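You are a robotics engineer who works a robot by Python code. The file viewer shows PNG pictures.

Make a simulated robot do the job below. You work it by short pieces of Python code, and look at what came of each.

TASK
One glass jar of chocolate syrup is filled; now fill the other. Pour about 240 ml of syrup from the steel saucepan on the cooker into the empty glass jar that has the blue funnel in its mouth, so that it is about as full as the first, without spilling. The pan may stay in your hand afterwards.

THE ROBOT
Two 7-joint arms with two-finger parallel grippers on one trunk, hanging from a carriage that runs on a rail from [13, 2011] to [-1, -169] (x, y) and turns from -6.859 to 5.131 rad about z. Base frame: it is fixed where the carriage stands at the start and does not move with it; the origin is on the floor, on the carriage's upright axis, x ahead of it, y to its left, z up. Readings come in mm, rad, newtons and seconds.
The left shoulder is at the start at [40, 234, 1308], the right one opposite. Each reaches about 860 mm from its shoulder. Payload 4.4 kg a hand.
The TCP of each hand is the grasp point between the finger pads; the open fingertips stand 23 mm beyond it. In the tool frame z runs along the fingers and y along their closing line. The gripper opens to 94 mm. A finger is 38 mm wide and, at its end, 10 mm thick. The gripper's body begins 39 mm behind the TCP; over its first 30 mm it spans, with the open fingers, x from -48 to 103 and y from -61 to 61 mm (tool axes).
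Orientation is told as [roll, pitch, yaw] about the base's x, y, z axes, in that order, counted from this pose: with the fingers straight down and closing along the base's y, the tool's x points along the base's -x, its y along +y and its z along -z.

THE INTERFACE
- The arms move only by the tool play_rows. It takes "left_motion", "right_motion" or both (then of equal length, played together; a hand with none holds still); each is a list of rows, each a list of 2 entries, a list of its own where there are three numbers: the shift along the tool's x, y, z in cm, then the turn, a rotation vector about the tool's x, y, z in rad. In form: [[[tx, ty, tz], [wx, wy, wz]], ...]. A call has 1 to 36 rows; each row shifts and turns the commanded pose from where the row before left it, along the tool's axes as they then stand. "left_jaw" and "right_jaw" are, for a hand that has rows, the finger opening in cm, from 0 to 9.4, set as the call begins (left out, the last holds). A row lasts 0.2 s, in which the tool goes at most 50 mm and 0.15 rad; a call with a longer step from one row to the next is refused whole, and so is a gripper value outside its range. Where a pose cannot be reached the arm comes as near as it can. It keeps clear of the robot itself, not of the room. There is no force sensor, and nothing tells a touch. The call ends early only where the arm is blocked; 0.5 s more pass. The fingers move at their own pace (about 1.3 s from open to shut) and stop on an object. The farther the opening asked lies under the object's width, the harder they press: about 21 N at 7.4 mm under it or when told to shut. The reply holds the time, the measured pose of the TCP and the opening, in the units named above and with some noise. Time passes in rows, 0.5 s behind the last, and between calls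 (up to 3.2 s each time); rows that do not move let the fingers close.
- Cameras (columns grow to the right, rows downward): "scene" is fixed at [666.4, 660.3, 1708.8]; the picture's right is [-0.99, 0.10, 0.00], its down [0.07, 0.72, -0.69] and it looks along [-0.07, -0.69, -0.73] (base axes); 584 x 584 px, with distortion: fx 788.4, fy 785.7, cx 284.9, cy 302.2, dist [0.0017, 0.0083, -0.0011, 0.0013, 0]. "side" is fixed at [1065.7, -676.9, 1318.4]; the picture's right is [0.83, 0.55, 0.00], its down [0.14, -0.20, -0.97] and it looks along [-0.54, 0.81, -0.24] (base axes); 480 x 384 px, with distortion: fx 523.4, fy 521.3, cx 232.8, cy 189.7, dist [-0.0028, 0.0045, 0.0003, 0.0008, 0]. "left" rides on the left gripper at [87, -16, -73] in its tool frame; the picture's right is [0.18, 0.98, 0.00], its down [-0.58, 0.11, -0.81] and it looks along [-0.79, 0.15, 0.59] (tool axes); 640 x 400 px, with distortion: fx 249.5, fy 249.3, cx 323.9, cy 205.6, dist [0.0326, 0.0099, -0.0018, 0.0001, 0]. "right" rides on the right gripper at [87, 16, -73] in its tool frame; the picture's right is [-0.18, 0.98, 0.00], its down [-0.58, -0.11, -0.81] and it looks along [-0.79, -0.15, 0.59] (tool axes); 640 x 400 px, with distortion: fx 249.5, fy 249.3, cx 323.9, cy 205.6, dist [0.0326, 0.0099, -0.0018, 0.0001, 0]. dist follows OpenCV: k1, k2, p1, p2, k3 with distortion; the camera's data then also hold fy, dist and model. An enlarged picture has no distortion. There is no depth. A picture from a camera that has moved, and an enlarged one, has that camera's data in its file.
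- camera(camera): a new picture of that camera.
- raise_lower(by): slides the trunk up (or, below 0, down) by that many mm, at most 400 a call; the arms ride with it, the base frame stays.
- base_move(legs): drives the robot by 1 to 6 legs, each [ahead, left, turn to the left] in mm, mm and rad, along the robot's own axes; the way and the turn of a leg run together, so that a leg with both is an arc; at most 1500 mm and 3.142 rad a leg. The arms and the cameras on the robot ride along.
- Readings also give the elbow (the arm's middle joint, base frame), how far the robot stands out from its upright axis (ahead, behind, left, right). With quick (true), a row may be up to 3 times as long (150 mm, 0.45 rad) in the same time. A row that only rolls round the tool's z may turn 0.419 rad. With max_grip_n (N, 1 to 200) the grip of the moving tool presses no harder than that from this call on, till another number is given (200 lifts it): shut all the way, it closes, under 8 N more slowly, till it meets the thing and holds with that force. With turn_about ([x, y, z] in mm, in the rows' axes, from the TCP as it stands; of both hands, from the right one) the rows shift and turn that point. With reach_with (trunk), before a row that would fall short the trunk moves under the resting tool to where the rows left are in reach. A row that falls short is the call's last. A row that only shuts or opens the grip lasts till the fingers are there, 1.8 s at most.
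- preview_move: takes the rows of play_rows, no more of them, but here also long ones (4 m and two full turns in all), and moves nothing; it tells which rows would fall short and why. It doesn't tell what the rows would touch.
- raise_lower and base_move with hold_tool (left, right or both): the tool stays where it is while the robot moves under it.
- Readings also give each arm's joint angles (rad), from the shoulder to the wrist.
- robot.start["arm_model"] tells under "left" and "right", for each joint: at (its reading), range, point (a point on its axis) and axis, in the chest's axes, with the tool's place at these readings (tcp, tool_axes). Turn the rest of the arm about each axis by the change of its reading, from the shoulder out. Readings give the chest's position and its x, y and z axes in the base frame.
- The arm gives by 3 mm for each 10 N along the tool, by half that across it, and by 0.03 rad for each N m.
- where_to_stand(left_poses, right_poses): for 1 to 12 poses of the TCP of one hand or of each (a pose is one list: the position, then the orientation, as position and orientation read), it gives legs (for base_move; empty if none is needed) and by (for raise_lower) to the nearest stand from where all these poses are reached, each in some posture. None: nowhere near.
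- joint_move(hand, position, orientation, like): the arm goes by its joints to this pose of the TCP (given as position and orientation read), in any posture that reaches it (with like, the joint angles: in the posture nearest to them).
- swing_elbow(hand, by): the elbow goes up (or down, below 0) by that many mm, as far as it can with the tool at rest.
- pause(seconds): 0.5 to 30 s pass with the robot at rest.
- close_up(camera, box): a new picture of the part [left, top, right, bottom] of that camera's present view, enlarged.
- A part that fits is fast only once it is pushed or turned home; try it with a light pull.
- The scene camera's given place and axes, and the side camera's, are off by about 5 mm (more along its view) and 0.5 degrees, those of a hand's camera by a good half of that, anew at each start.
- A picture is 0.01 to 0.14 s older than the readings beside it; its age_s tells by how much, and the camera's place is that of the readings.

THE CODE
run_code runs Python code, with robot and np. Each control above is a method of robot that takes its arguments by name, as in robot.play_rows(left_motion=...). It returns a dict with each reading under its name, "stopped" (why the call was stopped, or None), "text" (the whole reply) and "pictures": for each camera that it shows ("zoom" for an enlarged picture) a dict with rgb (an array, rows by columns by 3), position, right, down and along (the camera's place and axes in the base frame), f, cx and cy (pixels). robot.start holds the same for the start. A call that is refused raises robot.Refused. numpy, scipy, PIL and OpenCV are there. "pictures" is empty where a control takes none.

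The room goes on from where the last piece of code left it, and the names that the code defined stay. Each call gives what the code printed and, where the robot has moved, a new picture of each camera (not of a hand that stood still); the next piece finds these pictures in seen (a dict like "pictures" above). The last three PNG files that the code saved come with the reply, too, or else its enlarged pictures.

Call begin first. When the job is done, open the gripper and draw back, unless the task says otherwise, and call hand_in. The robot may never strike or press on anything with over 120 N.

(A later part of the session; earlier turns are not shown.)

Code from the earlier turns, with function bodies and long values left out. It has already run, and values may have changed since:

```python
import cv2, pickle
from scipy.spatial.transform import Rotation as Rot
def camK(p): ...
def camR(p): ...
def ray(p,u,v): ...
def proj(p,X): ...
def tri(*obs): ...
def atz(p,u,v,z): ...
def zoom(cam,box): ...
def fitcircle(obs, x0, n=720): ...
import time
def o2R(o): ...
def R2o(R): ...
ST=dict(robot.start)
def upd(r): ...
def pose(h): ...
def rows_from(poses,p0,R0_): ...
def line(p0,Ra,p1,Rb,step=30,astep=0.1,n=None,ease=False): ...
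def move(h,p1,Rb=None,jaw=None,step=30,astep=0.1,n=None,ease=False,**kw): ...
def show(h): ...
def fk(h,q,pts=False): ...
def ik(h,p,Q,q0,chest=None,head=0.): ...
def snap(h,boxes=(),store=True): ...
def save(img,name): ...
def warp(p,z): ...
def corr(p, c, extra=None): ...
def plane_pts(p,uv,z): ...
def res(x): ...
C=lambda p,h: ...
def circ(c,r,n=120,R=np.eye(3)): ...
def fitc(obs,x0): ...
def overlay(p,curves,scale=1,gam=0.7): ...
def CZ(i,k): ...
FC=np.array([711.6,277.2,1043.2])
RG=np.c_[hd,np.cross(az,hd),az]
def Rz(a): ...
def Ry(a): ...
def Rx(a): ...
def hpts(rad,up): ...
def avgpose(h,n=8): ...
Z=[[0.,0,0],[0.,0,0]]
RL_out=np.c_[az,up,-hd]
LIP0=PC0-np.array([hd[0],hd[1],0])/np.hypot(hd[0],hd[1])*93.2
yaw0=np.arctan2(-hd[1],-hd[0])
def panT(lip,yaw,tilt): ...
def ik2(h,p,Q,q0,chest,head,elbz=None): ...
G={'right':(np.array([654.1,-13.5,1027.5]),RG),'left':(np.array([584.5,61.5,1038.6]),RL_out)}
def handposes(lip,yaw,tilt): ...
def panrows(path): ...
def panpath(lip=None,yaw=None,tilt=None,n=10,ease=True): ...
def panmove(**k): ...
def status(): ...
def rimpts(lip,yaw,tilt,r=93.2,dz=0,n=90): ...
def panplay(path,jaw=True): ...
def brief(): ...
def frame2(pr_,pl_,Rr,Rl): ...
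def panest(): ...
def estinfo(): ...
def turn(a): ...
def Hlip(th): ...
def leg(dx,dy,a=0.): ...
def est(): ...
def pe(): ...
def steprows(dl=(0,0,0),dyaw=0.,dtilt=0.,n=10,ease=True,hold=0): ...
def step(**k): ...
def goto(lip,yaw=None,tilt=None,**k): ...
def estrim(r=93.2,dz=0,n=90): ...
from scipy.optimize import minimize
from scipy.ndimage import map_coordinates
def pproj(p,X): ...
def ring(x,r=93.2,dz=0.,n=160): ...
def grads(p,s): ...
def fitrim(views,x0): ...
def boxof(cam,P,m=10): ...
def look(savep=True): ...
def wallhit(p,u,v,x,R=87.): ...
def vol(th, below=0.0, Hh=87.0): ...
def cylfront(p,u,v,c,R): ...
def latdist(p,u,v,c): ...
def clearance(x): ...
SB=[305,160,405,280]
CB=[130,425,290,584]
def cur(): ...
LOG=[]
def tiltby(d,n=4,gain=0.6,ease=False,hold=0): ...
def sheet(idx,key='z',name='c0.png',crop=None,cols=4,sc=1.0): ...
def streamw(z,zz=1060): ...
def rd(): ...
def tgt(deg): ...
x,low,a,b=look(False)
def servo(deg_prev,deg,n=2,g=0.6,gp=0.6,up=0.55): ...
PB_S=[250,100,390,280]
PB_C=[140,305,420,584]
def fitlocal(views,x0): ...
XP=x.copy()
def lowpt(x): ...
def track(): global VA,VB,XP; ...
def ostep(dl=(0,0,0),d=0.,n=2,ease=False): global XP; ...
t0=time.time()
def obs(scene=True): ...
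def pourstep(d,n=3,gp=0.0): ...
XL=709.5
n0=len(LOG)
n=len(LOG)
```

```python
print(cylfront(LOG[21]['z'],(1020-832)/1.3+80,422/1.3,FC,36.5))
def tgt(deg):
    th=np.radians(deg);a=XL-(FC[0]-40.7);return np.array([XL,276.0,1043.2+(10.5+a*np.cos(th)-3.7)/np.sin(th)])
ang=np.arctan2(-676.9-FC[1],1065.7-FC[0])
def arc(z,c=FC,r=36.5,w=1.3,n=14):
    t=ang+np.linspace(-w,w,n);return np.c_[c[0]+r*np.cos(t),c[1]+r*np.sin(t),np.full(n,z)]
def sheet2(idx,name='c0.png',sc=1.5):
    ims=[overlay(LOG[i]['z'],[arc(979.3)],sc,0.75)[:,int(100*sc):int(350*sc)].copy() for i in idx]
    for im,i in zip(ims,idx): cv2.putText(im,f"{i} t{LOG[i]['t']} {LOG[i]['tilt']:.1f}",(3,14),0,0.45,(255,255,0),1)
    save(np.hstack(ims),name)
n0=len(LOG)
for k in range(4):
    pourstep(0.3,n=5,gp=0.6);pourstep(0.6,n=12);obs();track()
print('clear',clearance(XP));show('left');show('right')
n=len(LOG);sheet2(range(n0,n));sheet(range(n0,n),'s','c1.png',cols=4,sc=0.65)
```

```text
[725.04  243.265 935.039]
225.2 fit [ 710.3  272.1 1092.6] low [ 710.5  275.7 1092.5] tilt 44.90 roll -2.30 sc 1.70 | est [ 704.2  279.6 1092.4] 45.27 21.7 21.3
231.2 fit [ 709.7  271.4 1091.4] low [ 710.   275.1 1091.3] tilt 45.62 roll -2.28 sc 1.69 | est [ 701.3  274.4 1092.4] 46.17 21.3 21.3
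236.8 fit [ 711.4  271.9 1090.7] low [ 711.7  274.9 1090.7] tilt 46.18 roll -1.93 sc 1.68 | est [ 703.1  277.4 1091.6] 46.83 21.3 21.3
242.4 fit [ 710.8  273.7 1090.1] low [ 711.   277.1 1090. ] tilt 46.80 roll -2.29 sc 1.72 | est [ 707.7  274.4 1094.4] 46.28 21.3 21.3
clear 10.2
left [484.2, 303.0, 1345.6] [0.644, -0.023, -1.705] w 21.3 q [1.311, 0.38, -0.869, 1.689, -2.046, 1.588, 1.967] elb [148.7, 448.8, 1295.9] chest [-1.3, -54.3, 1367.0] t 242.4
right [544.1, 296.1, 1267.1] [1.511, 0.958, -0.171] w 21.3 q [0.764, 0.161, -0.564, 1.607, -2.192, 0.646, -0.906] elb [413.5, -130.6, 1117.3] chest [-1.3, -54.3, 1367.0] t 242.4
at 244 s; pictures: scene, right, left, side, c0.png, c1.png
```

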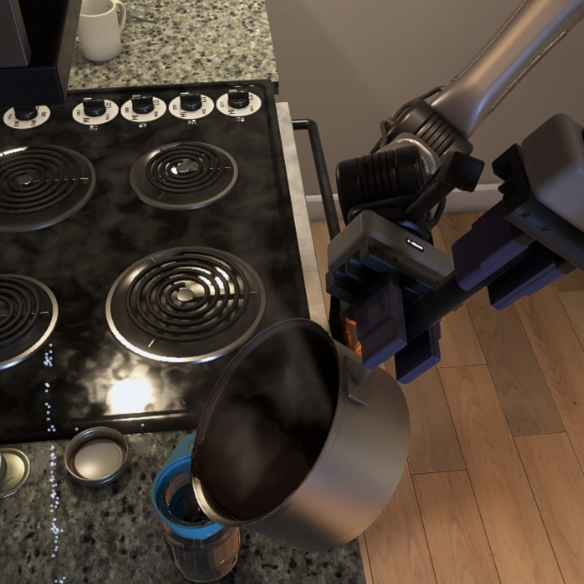

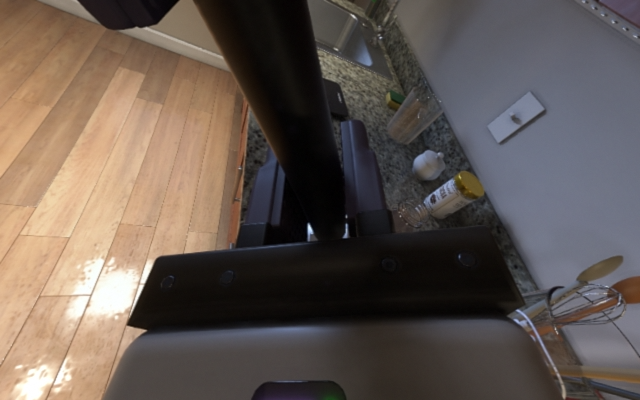

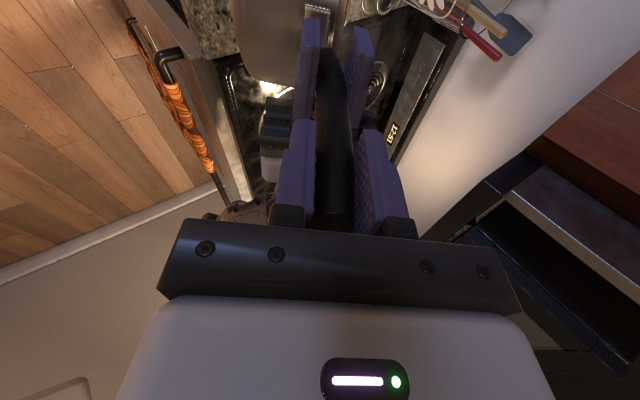

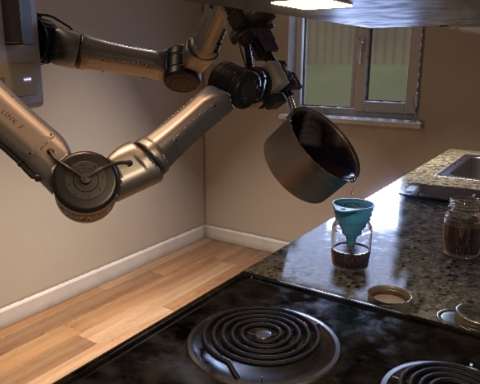

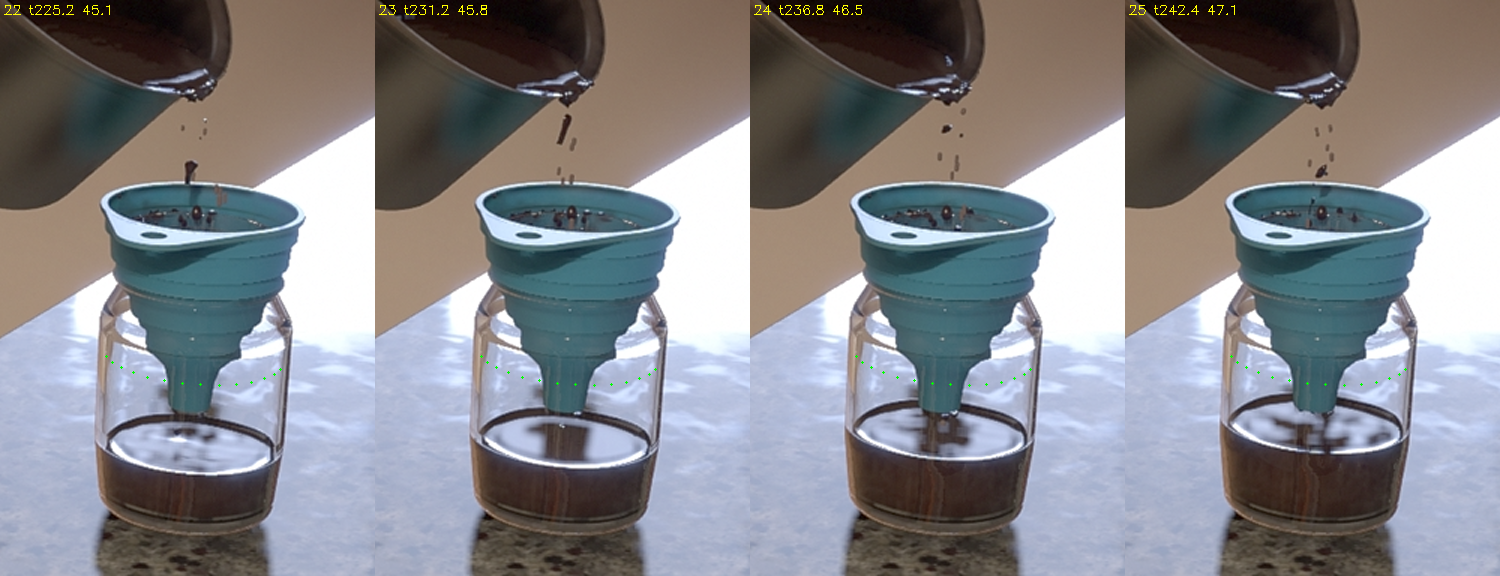

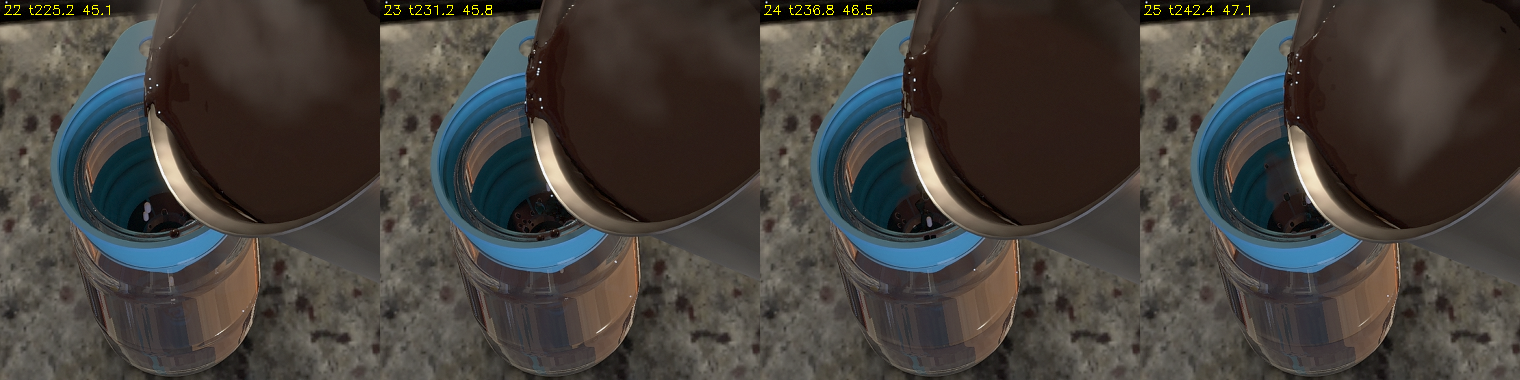

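```python
def gripcheck():
    a,Ra=pose('right');b,Rb=pose('left')
    print('left in right',(Ra.T@(b-a)).round(1),'was',(RG.T@(G['left'][0]-G['right'][0])).round(1),'rot',Rot.from_matrix((Ra.T@Rb)@(RG.T@RL_out).T).as_rotvec().round(3))
gripcheck()
zg=zoom('scene',[320,150,584,414])
n0=len(LOG)
for k in range(4):
    pourstep(0.35,n=5,gp=0.6);pourstep(0.75,n=13);obs();track()
print('clear',clearance(XP));gripcheck()
n=len(LOG);sheet2(range(n0,n));sheet(range(n0,n),'s','c1.png',cols=4,sc=0.65);save(overlay(zg,[],1.3),'c2.png')
```

```text
left in right [98.8 -4.3 -3.1] was [102.9  -2.9   0.2] rot [-0.017  0.002 -0.032]
252.0 fit [ 709.8  272.9 1088. ] low [ 710.   276.6 1088. ] tilt 47.96 roll -2.51 sc 1.72 | est [ 707.8  278.1 1092.9] 47.37 21.3 21.3
257.8 fit [ 709.2  271.3 1085.3] low [ 709.4  273.9 1085.3] tilt 49.15 roll -1.95 sc 1.71 | est [ 701.6  276.9 1086.5] 49.84 21.3 21.3
263.3 fit [ 708.4  272.4 1084.6] low [ 708.6  275.1 1084.5] tilt 50.35 roll -1.98 sc 1.69 | est [ 701.1  278.9 1086.9] 50.87 21.3 21.3
269.1 fit [ 708.6  272.8 1082.9] low [ 708.8  275.1 1082.9] tilt 51.45 roll -1.77 sc 1.66 | est [ 703.1  280.6 1086.1] 51.61 21.3 21.3
clear 10.9
left in right [98.6 -3.1 -5.2] was [102.9  -2.9   0.2] rot [-0.025  0.003 -0.033]
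at 270 s; pictures: scene, right, left, side, c0.png, c1.png, c2.png
```

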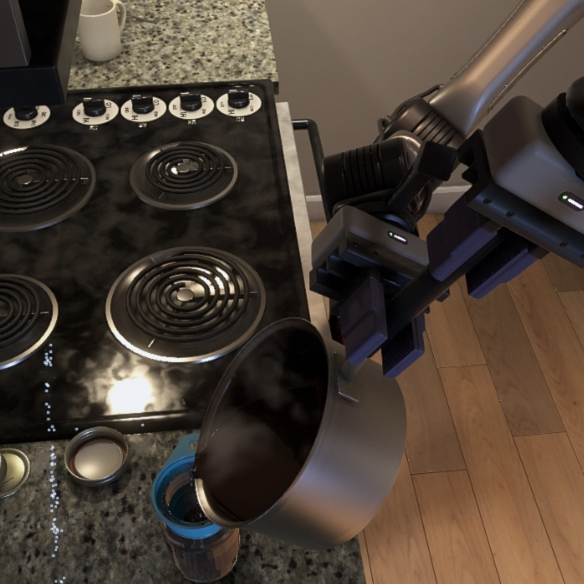

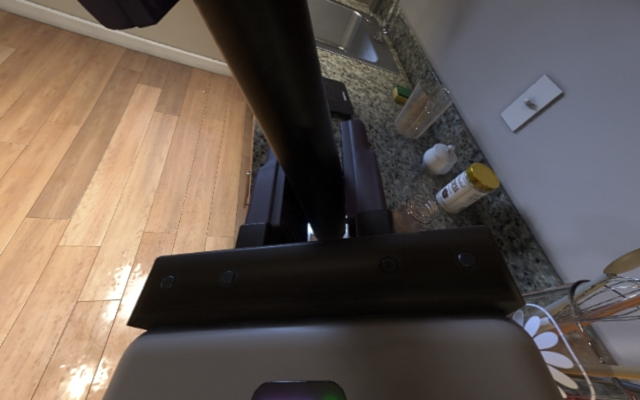

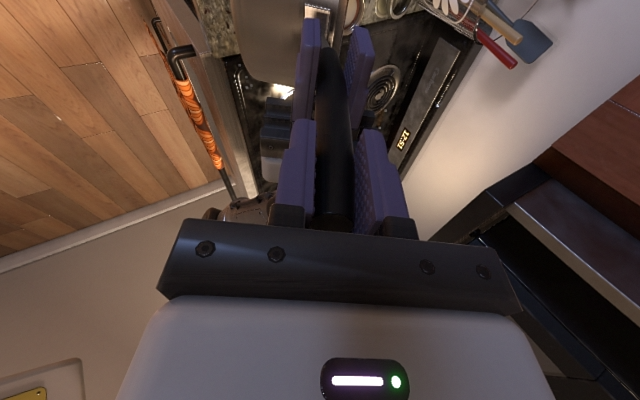

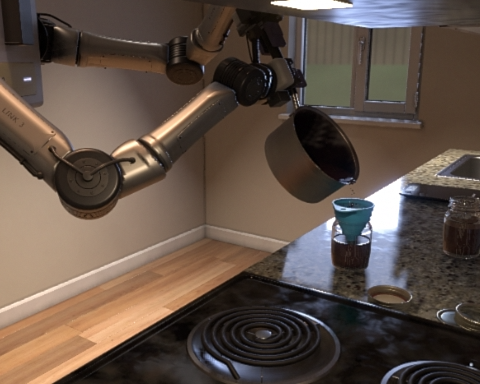

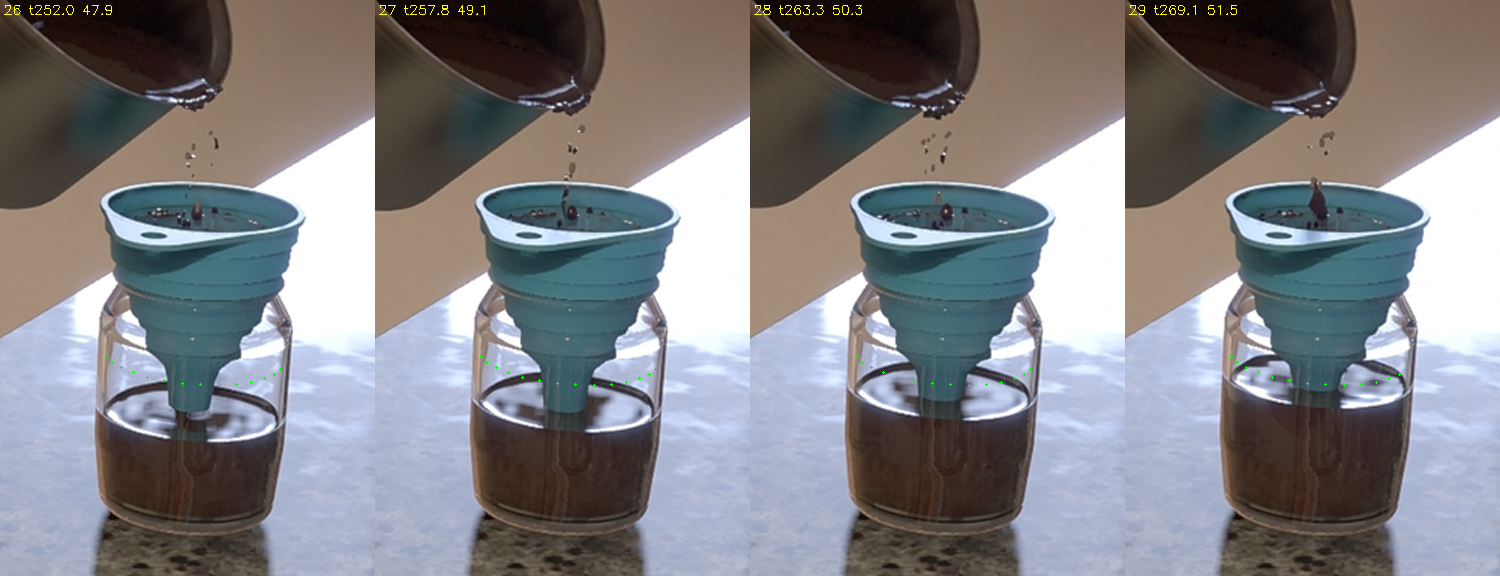

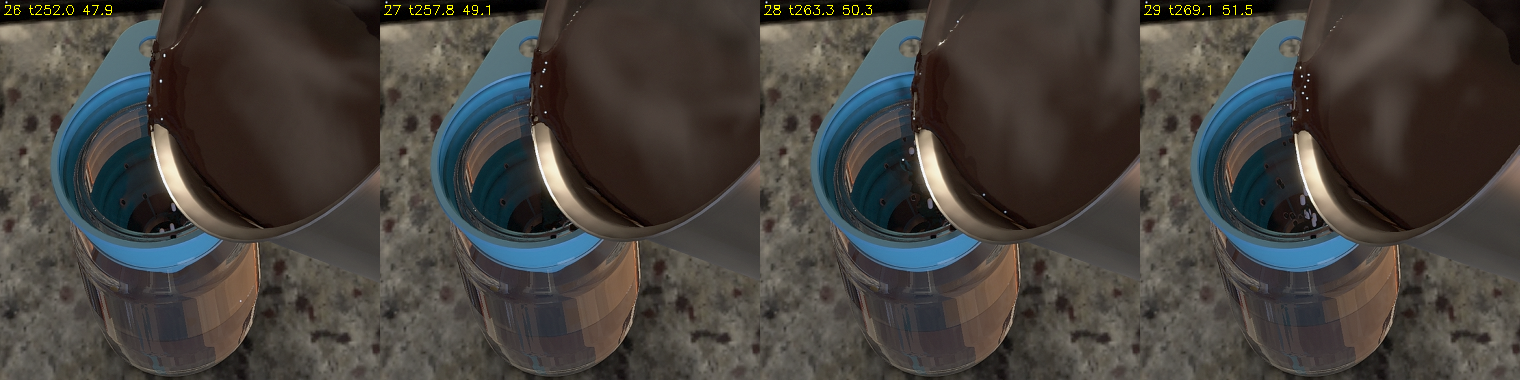

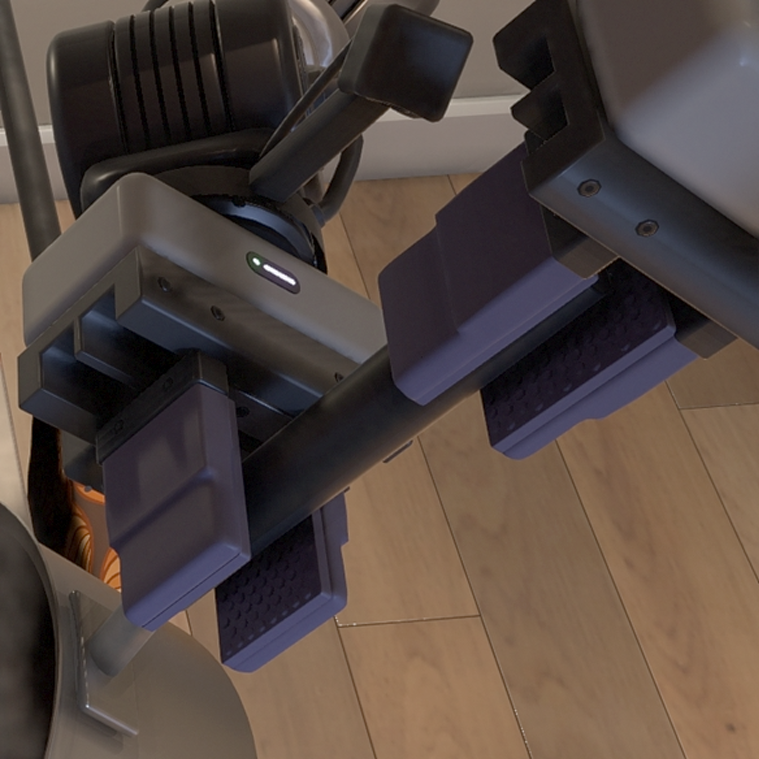

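```python
def level(z):
    g=cv2.GaussianBlur(z['rgb'].astype('f4').mean(2),(0,0),0.7);zs=np.arange(935,995,0.25);out=[]
    for a in(-0.6,-0.5,-0.42,0.42,0.5,0.6):
        P=np.c_[np.full(len(zs),FC[0]+36.5*np.cos(ang+a)),np.full(len(zs),FC[1]+36.5*np.sin(ang+a)),zs]
        v=map_coordinates(g,pproj(z,P).T[::-1],order=1);i=np.argmax(v>105);out.append(zs[i])
    return float(np.median(out)),out
for i in range(25,30): print(i,level(LOG[i]['z']))
n0=len(LOG)
obs(False);lv=level(LOG[-1]['z'])[0];print('now',ST['clock'],lv)
tot=0
for k in range(9):
    if lv>=978.0 or tot>=2.6: break
    d=0.35 if lv<975.5 else 0.2
    pourstep(d,n=6);tot+=d;obs(False);lv=level(LOG[-1]['z'])[0];print(ST['clock'],round(np.degrees(XP[4]),2),lv)
pourstep(-5,n=6);obs();print(level(LOG[-1]['z']))
upd(robot.pause(seconds=5));obs();print(level(LOG[-1]['z']));track()
n=len(LOG);sheet2(range(n-4,n));sheet(range(n0,n),'s','c1.png',cols=2,sc=1)
```

```text
25 (949.75, [np.float64(949.5), np.float64(949.75), np.float64(949.75), np.float64(949.75), np.float64(949.75), np.float64(949.5)])
26 (954.75, [np.float64(954.75), np.float64(954.75), np.float64(955.0), np.float64(954.75), np.float64(955.0), np.float64(954.75)])
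27 (959.125, [np.float64(959.0), np.float64(959.25), np.float64(959.25), np.float64(959.25), np.float64(959.0), np.float64(959.0)])
28 (964.25, [np.float64(964.25), np.float64(964.25), np.float64(964.5), np.float64(964.0), np.float64(964.25), np.float64(964.0)])
29 (969.125, [np.float64(969.0), np.float64(969.25), np.float64(969.25), np.float64(969.0), np.float64(969.25), np.float64(969.0)])
now 269.1 972.25
275.1 51.8 972.875
276.9 52.15 973.75
278.9 52.5 974.75
280.6 52.85 975.75
282.5 53.05 977.5
284.1 53.25 978.375
(979.125, [np.float64(979.0), np.float64(979.25), np.float64(935.0), np.float64(986.75), np.float64(983.0), np.float64(978.75)])
(979.125, [np.float64(979.0), np.float64(979.25), np.float64(935.0), np.float64(987.25), np.float64(979.75), np.float64(978.75)])
291.9 fit [ 707.6  274.1 1087.3] low [ 707.8  276.8 1087.3] tilt 48.59 roll -1.88 sc 1.69 | est [ 700.3  283.1 1090. ] 49.06 21.3 21.3
at 292 s; pictures: scene, right, left, side, c0.png, c1.png
```

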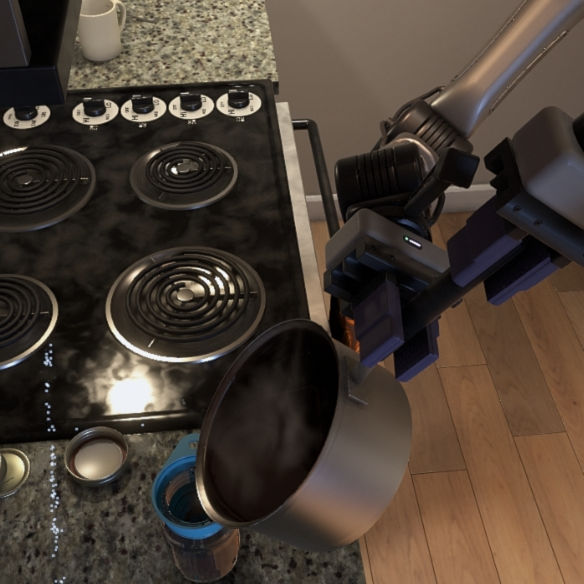

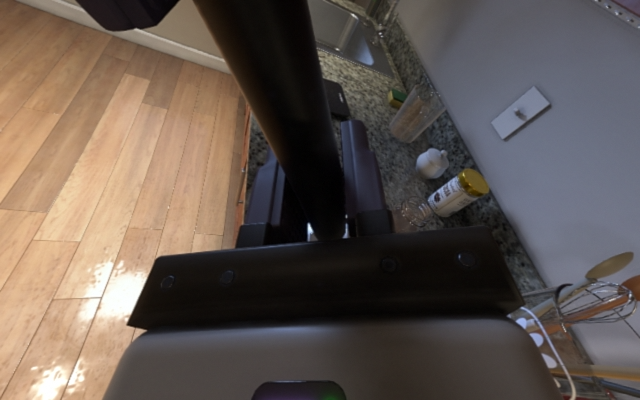

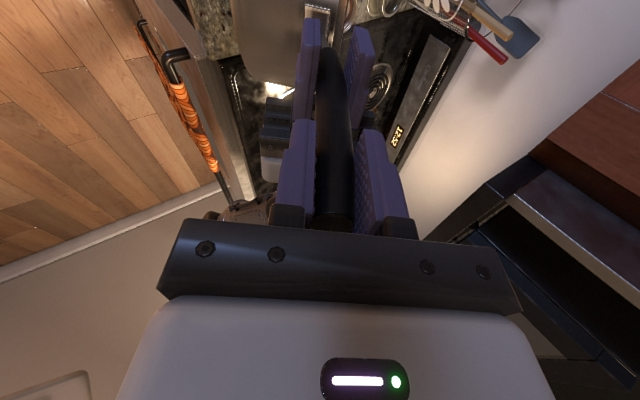

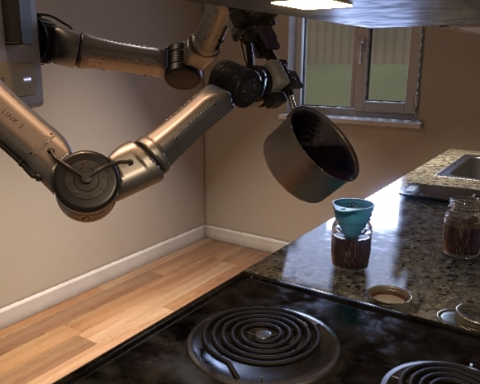

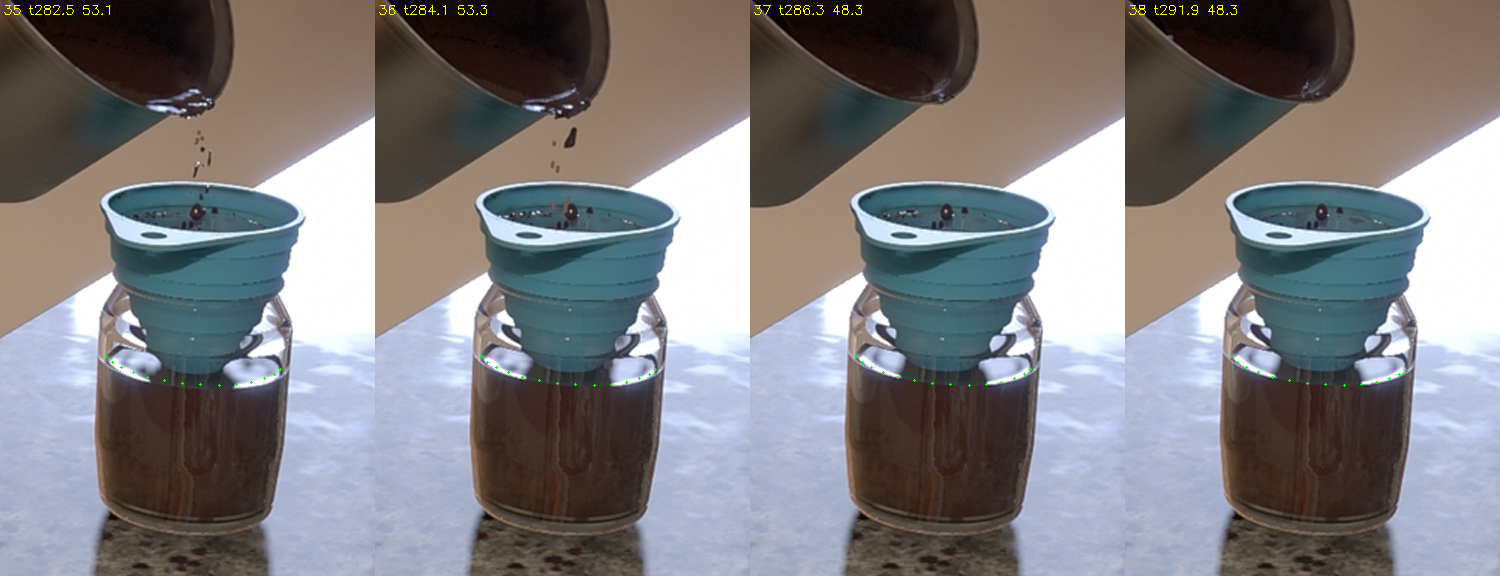

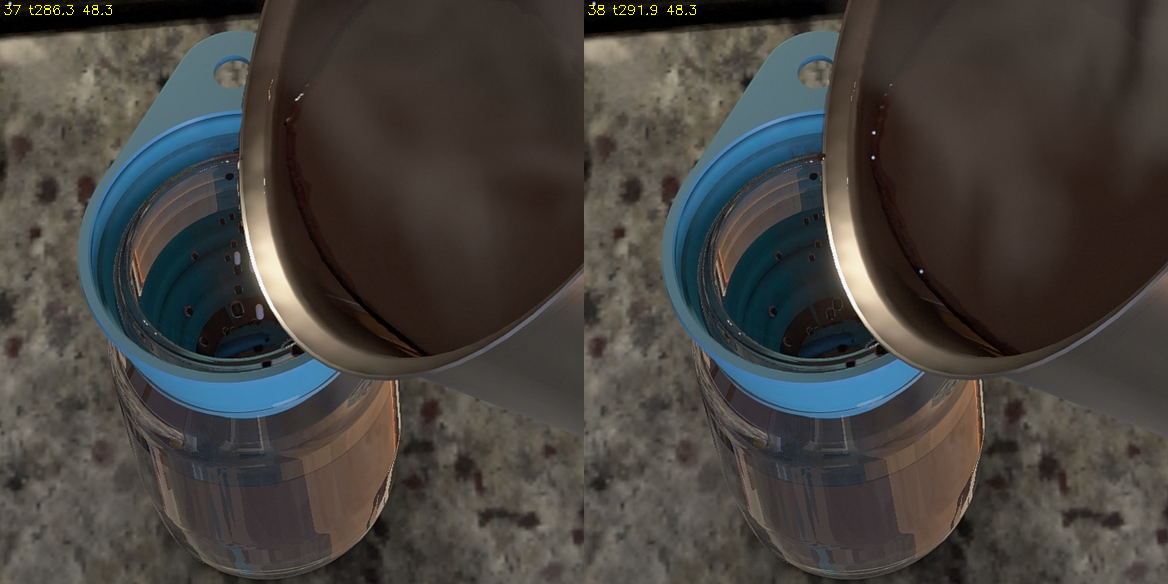

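```python
way=[(np.array([704,274,1135.]),38,-0.10),(np.array([700,274,1185.]),22,-0.10),(np.array([795,207,1270.]),2,-0.27)]
xx=XP.copy()
for lp,dg,yw in way:
    x1=np.r_[lp,yw,np.radians(dg),xx[5]];print([clearance(xx+(x1-xx)*s) for s in np.linspace(0,1,6)]);xx=x1
for (lp,dg,yw),n_ in zip(way[:2],(14,14)):
    ostep(dl=lp-XP[:3],d=dg-np.degrees(XP[4]),n=n_,ease=True);pe()
upd(robot.pause(seconds=2))
lp,dg,yw=way[2]
step(dl=lp-XP[:3],dyaw=yw-est()[1],dtilt=np.radians(dg)-XP[4],n=30);pe();gripcheck()
za=zoom('side',[300,180,480,300]);zb=zoom('scene',[110,404,370,584]);print(level(C(zoom('side',SB),'side')))
```

```text
[12.2, 17.5, 22.3, 26.6, 30.5, 33.9]
[33.9, 37.0, 41.4, 46.8, 53.1, 60.2]
[60.2, 75.0, 89.8, 104.6, 120.9, 136.5]
t 295.2 lip [ 694.8  275.6 1135.7] yaw -0.111 tilt 38.76 roll 0.24 w 21.3 21.3 gap 98.7
t 298.5 lip [ 690.9  276.3 1185.3] yaw -0.109 tilt 22.89 roll 0.38 w 21.6 21.3 gap 99.0
t 307.0 lip [ 787.7  210.5 1270.1] yaw -0.262 tilt 3.09 roll 0.53 w 22.1 21.1 gap 99.2
left in right [99.1 -1.9 -3.6] was [102.9  -2.9   0.2] rot [-0.019  0.002 -0.014]
(979.125, [np.float64(979.0), np.float64(979.25), np.float64(935.0), np.float64(987.25), np.float64(979.5), np.float64(978.75)])
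at 307 s; pictures: scene, right, left, side, 420_zoom.png, 421_zoom.png, 422_zoom.png
```

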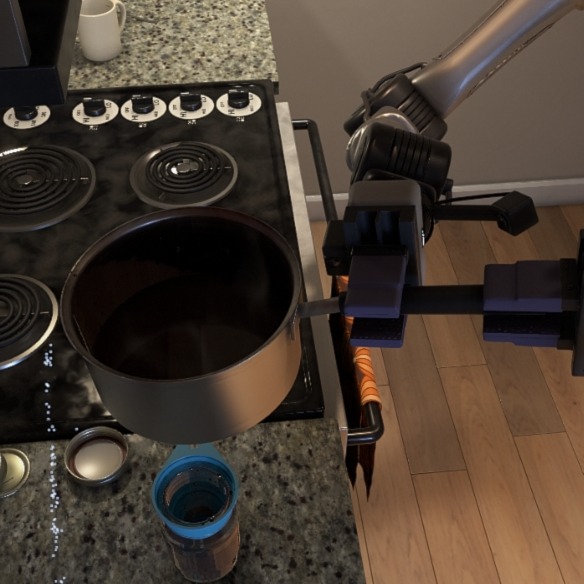

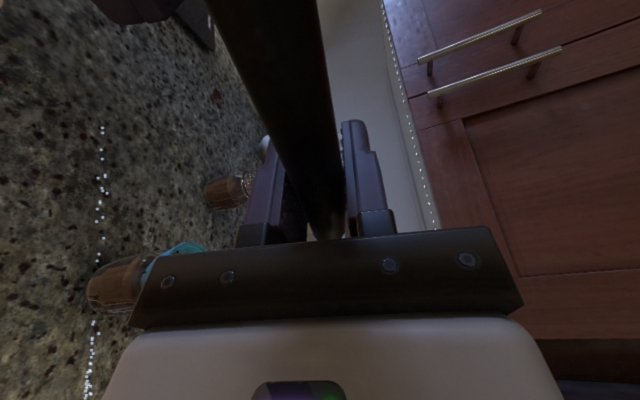

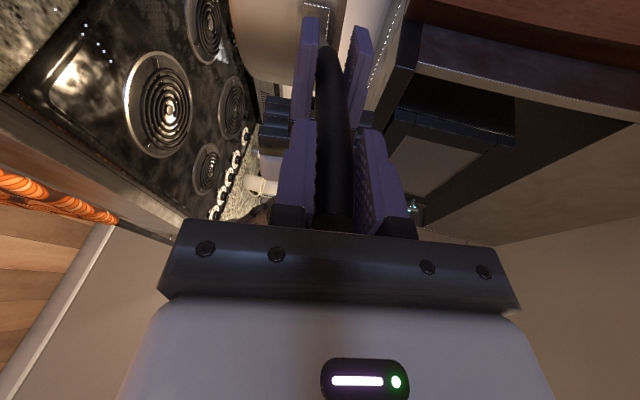

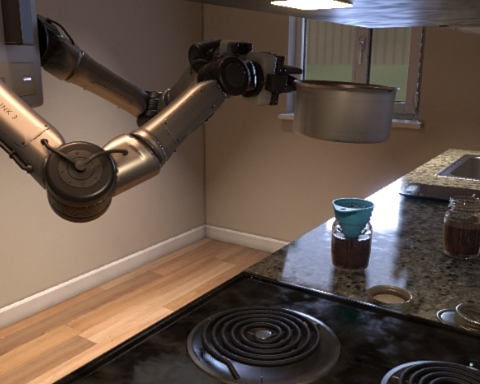

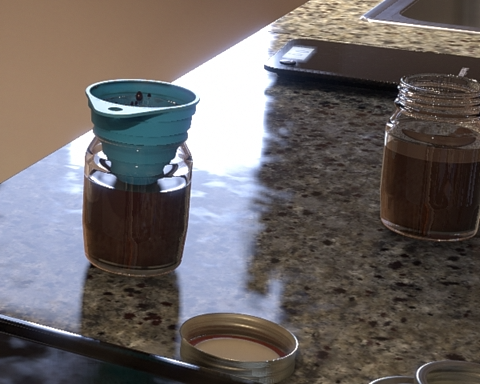

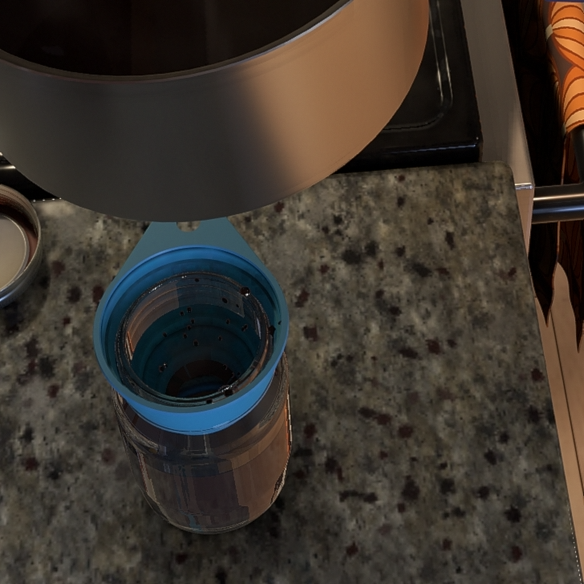

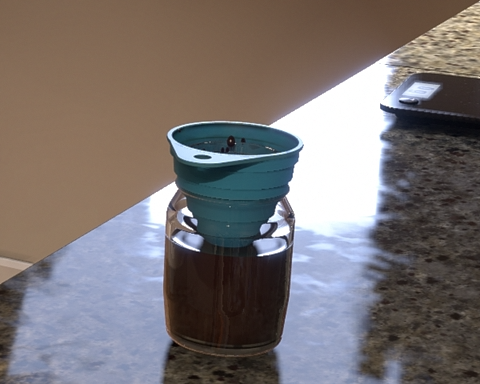

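```python
turn(-0.15);pe();turn(-0.15);pe()
leg(0.4,55);pe()
turn(-0.15);pe();turn(-ST['robot x, y, heading'][2]);pe();print(ST['robot x, y, heading'])
upd(robot.raise_lower(by=-170));pe()
l,y,t,r_=est()
step(dl=np.array([LIP0[0],LIP0[1],1095])-l,dyaw=yaw0-y,dtilt=np.radians(0.5)-t,n=12);pe();gripcheck()
def look2():
    l,y,t,r=est();x0=np.r_[l,y,t,r];P=ring(x0);P=np.vstack([P,ring(x0,88,-90)])
    a=C(zoom('side',boxof('side',P,15)),'side');b=C(zoom('scene',boxof('scene',P,25)),'scene')
    x,info=fitrim([a,b],x0);c=ring(x).mean(0)
    print('centre',c.round(1),'tilt',np.degrees(x[4]).round(2),'roll',np.degrees(x[5]).round(2),info[0])
    cur=[ring(x,n=60),ring(x,88,-88,60)]
    save(overlay(a,cur,1.5),'c0.png');save(overlay(b,cur,1.2),'c1.png');return x,c
x,c=look2()
```

```text
t 308.1 lip [ 817.2   94.1 1266.9] yaw -0.407 tilt 3.53 roll 0.56 w 22.1 21.1 gap 97.7
t 309.3 lip [ 833.4  -26.4 1267.2] yaw -0.538 tilt 3.85 roll 0.66 w 22.1 21.1 gap 98.6
t 310.6 lip [ 834.7   26.5 1261.3] yaw -0.542 tilt 5.2 roll 0.51 w 22.1 21.1 gap 99.2
t 311.8 lip [ 828.3  -98.1 1260.1] yaw -0.694 tilt 5.6 roll 0.47 w 22.1 21.1 gap 97.9
t 313.0 lip [ 808.4 -180.6 1255.6] yaw -0.812 tilt 6.59 roll 0.14 w 22.1 21.1 gap 98.1
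[1.3, 3.3, -0.001]
t 315.8 lip [ 816.6 -176.2 1094.6] yaw -0.785 tilt 5.13 roll 0.54 w 22.1 21.1 gap 99.3
t 318.5 lip [ 810.6 -193.7 1089.2] yaw -0.836 tilt 1.59 roll 0.45 w 22.1 21.1 gap 99.0
left in right [98.9 -0.6 -4.2] was [102.9  -2.9   0.2] rot [-0.027 -0.002 -0.01 ]
centre [ 750.5 -128.8 1093.7] tilt 1.14 roll -2.05 (np.float64(-1.696), array([ 2.3, -4.3,  2.6, -0.8, -4.4]))
at 319 s; pictures: scene, right, left, side, c0.png, c1.png
```

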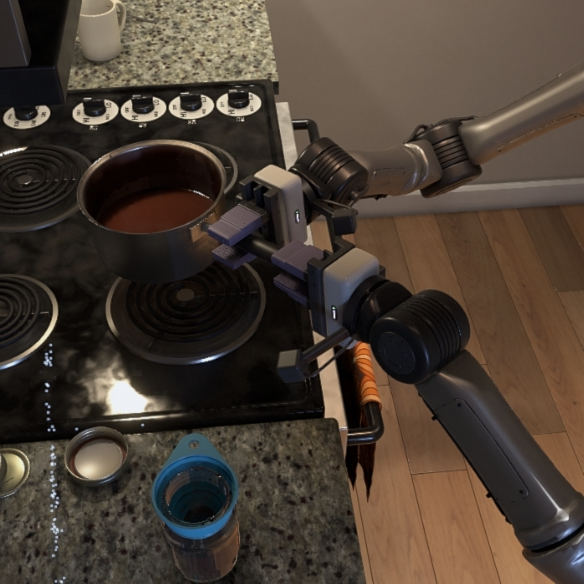

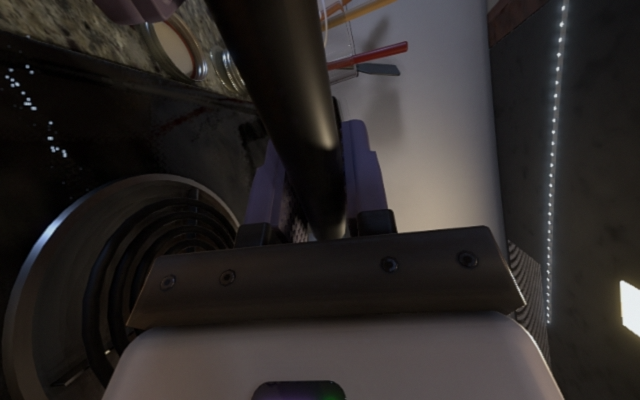

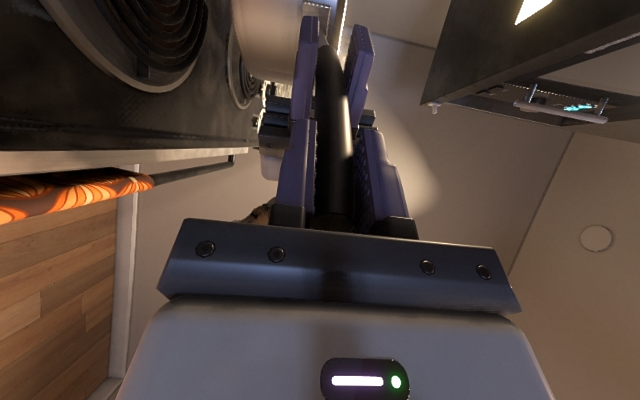

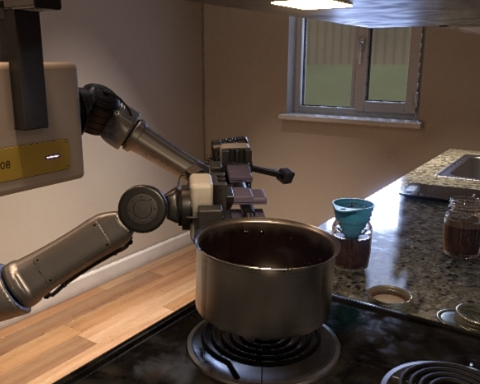

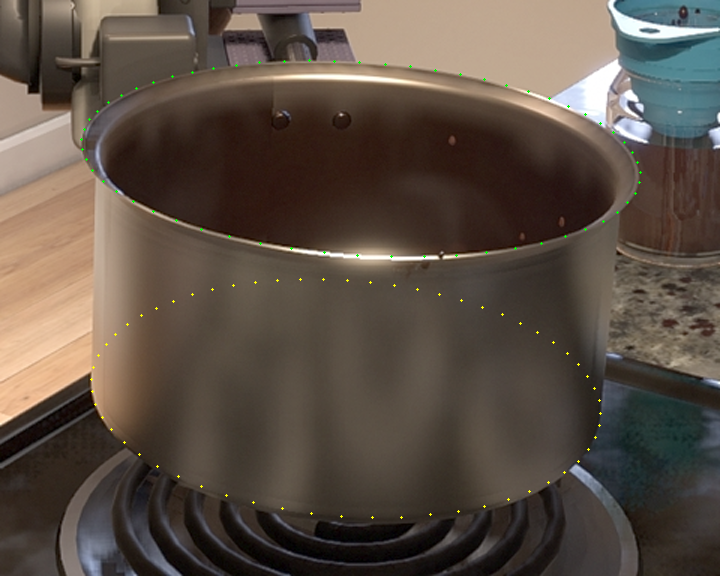

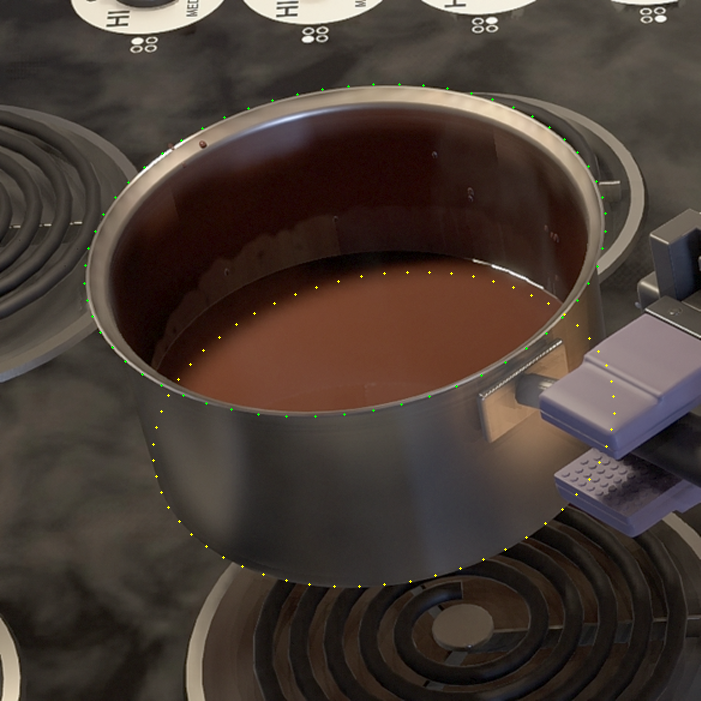

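```python
def rollby(a,n=4):
    p0,_=pose('right');p1,_=pose('left');u=(p0-p1)/np.linalg.norm(p0-p1);out={}
    for h in('left','right'):
        p,R=pose(h);out[h+'_motion']=rows_from([(p,Rot.from_rotvec(u*a*s).as_matrix()@R) for s in np.arange(1,n+1)/n],p,R)
    upd(robot.play_rows(**out,left_jaw=0,right_jaw=0))
rollby(np.radians(1.8))
step(dl=[0.4,6.4,-54],n=10);pe()
step(dl=[0,0,-15],n=10,ease=False);pe()
x,c=look2()
```

```text
t 322.2 lip [ 811.5 -187.2 1037.9] yaw -0.835 tilt 0.8 roll 2.14 w 22.1 21.1 gap 99.4
t 324.6 lip [ 818.  -181.7 1024.7] yaw -0.807 tilt 0.7 roll 2.52 w 21.8 21.1 gap 98.4
centre [ 751.1 -123.7 1028.3] tilt 0.25 roll -0.31 (np.float64(-1.72), array([-2.4, -9.3,  3.1, -0.8, -4.9]))
at 325 s; pictures: scene, right, left, side, c0.png, c1.png
```

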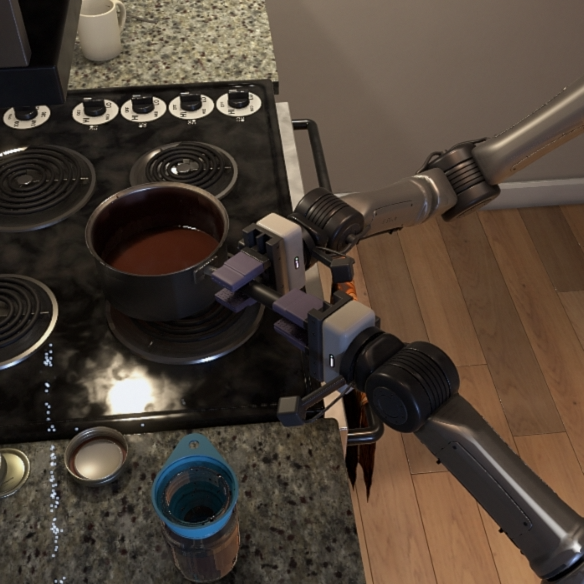

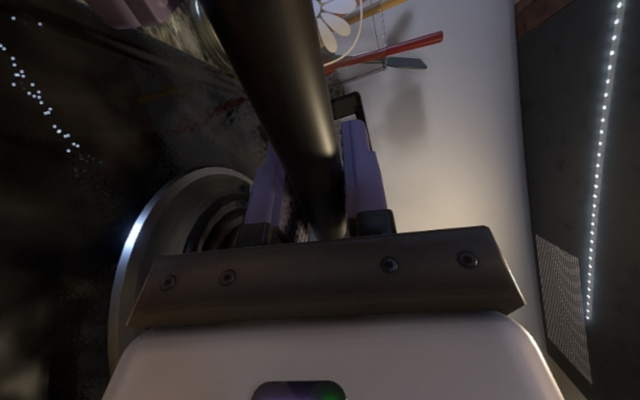

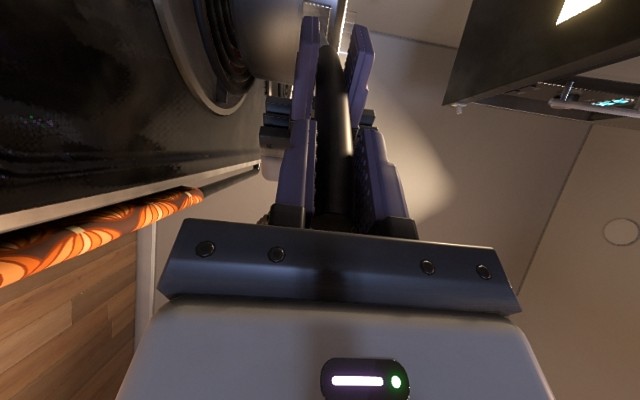

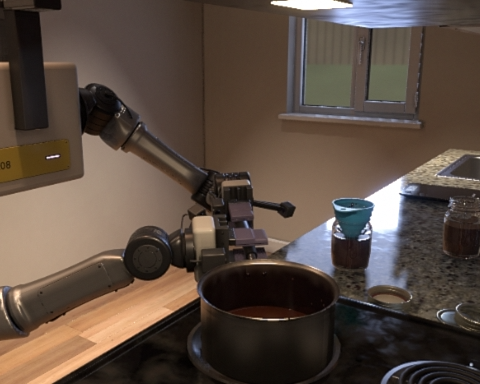

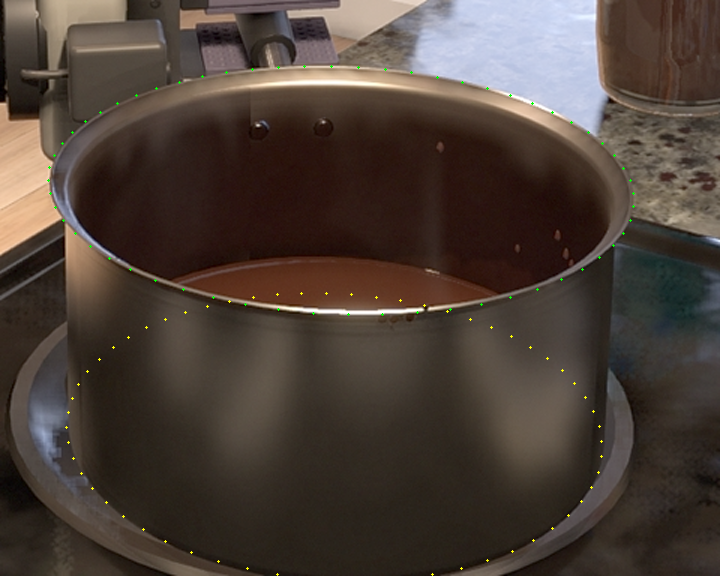

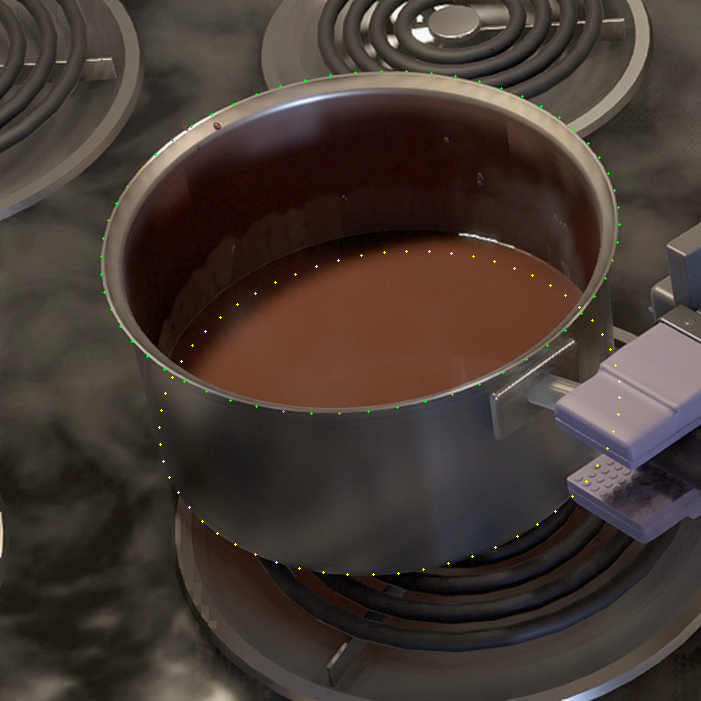

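```python
upd(robot.play_rows(left_motion=[Z]*7,right_motion=[Z]*7,left_jaw=7.5,right_jaw=7.5));print(ST['left_gripper_width'],ST['right_gripper_width'])
upd(robot.play_rows(left_motion=[[[0,0,-1.2],[0,0,0]]]*9,right_motion=[[[0,0,-1.4],[0,0,0]]]*9));show('left');show('right')
pl,_=pose('left');pr_,_=pose('right')
move('left',pl+[-50,60,60],jaw=9.4);move('right',pr_+[-60,-50,70],jaw=9.4)
upd(robot.pause(seconds=3));show('left');show('right')
zf=C(zoom('side',SB),'side');print('level',level(zf))
a=C(zoom('side',[180,230,360,384]),'side');b=C(zoom('scene',[70,160,340,380]),'scene')
xf,sc=fitlocal([a,b],x);print('pan',ring(xf).mean(0),np.degrees(xf[4:]),sc)
for uv in[(230,190)]: pass
za=zoom('side',[300,180,480,300]);zb=zoom('scene',[110,400,370,584])
save(overlay(b,[],1),'c0.png');save(za['rgb'],'c1.png');save(overlay(zb,[],1.3,0.75),'c2.png')
```

```text
75.4 75.3
left [518.2, 146.1, 1052.0] [1.452, 0.042, -2.456] w 75.4 q [0.588, 0.864, -0.719, 2.124, -2.173, 0.408, 1.625] elb [203.6, 505.5, 993.0] chest [0.8, -0.8, 1196.4] t 330.2
right [555.5, -87.4, 1022.3] [1.589, 0.132, -0.875] w 75.3 q [0.382, 0.408, -0.504, 2.002, -2.566, 0.496, -1.405] elb [194.3, -368.2, 881.8] chest [0.8, -0.8, 1196.4] t 330.2
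left [471.4, 206.8, 1112.7] [1.452, 0.042, -2.456] w 94.0 q [0.578, 1.152, -0.625, 2.293, -1.986, 0.346, 1.67] elb [151.9, 568.6, 1068.0] chest [0.2, -1.5, 1194.3] t 335.7
right [496.7, -138.8, 1090.5] [1.591, 0.131, -0.875] w 94.0 q [0.335, 0.541, -0.353, 2.29, -2.506, 0.684, -1.286] elb [175.8, -417.9, 896.7] chest [0.2, -1.5, 1194.3] t 335.7
level (979.125, [np.float64(979.0), np.float64(979.25), np.float64(935.0), np.float64(987.5), np.float64(983.25), np.float64(978.75)])
pan [ 751.192 -123.633 1028.323] [ 0.169 -0.398] 1.7435313807745954
at 336 s; pictures: scene, right, left, side, c0.png, c1.png, c2.png
```

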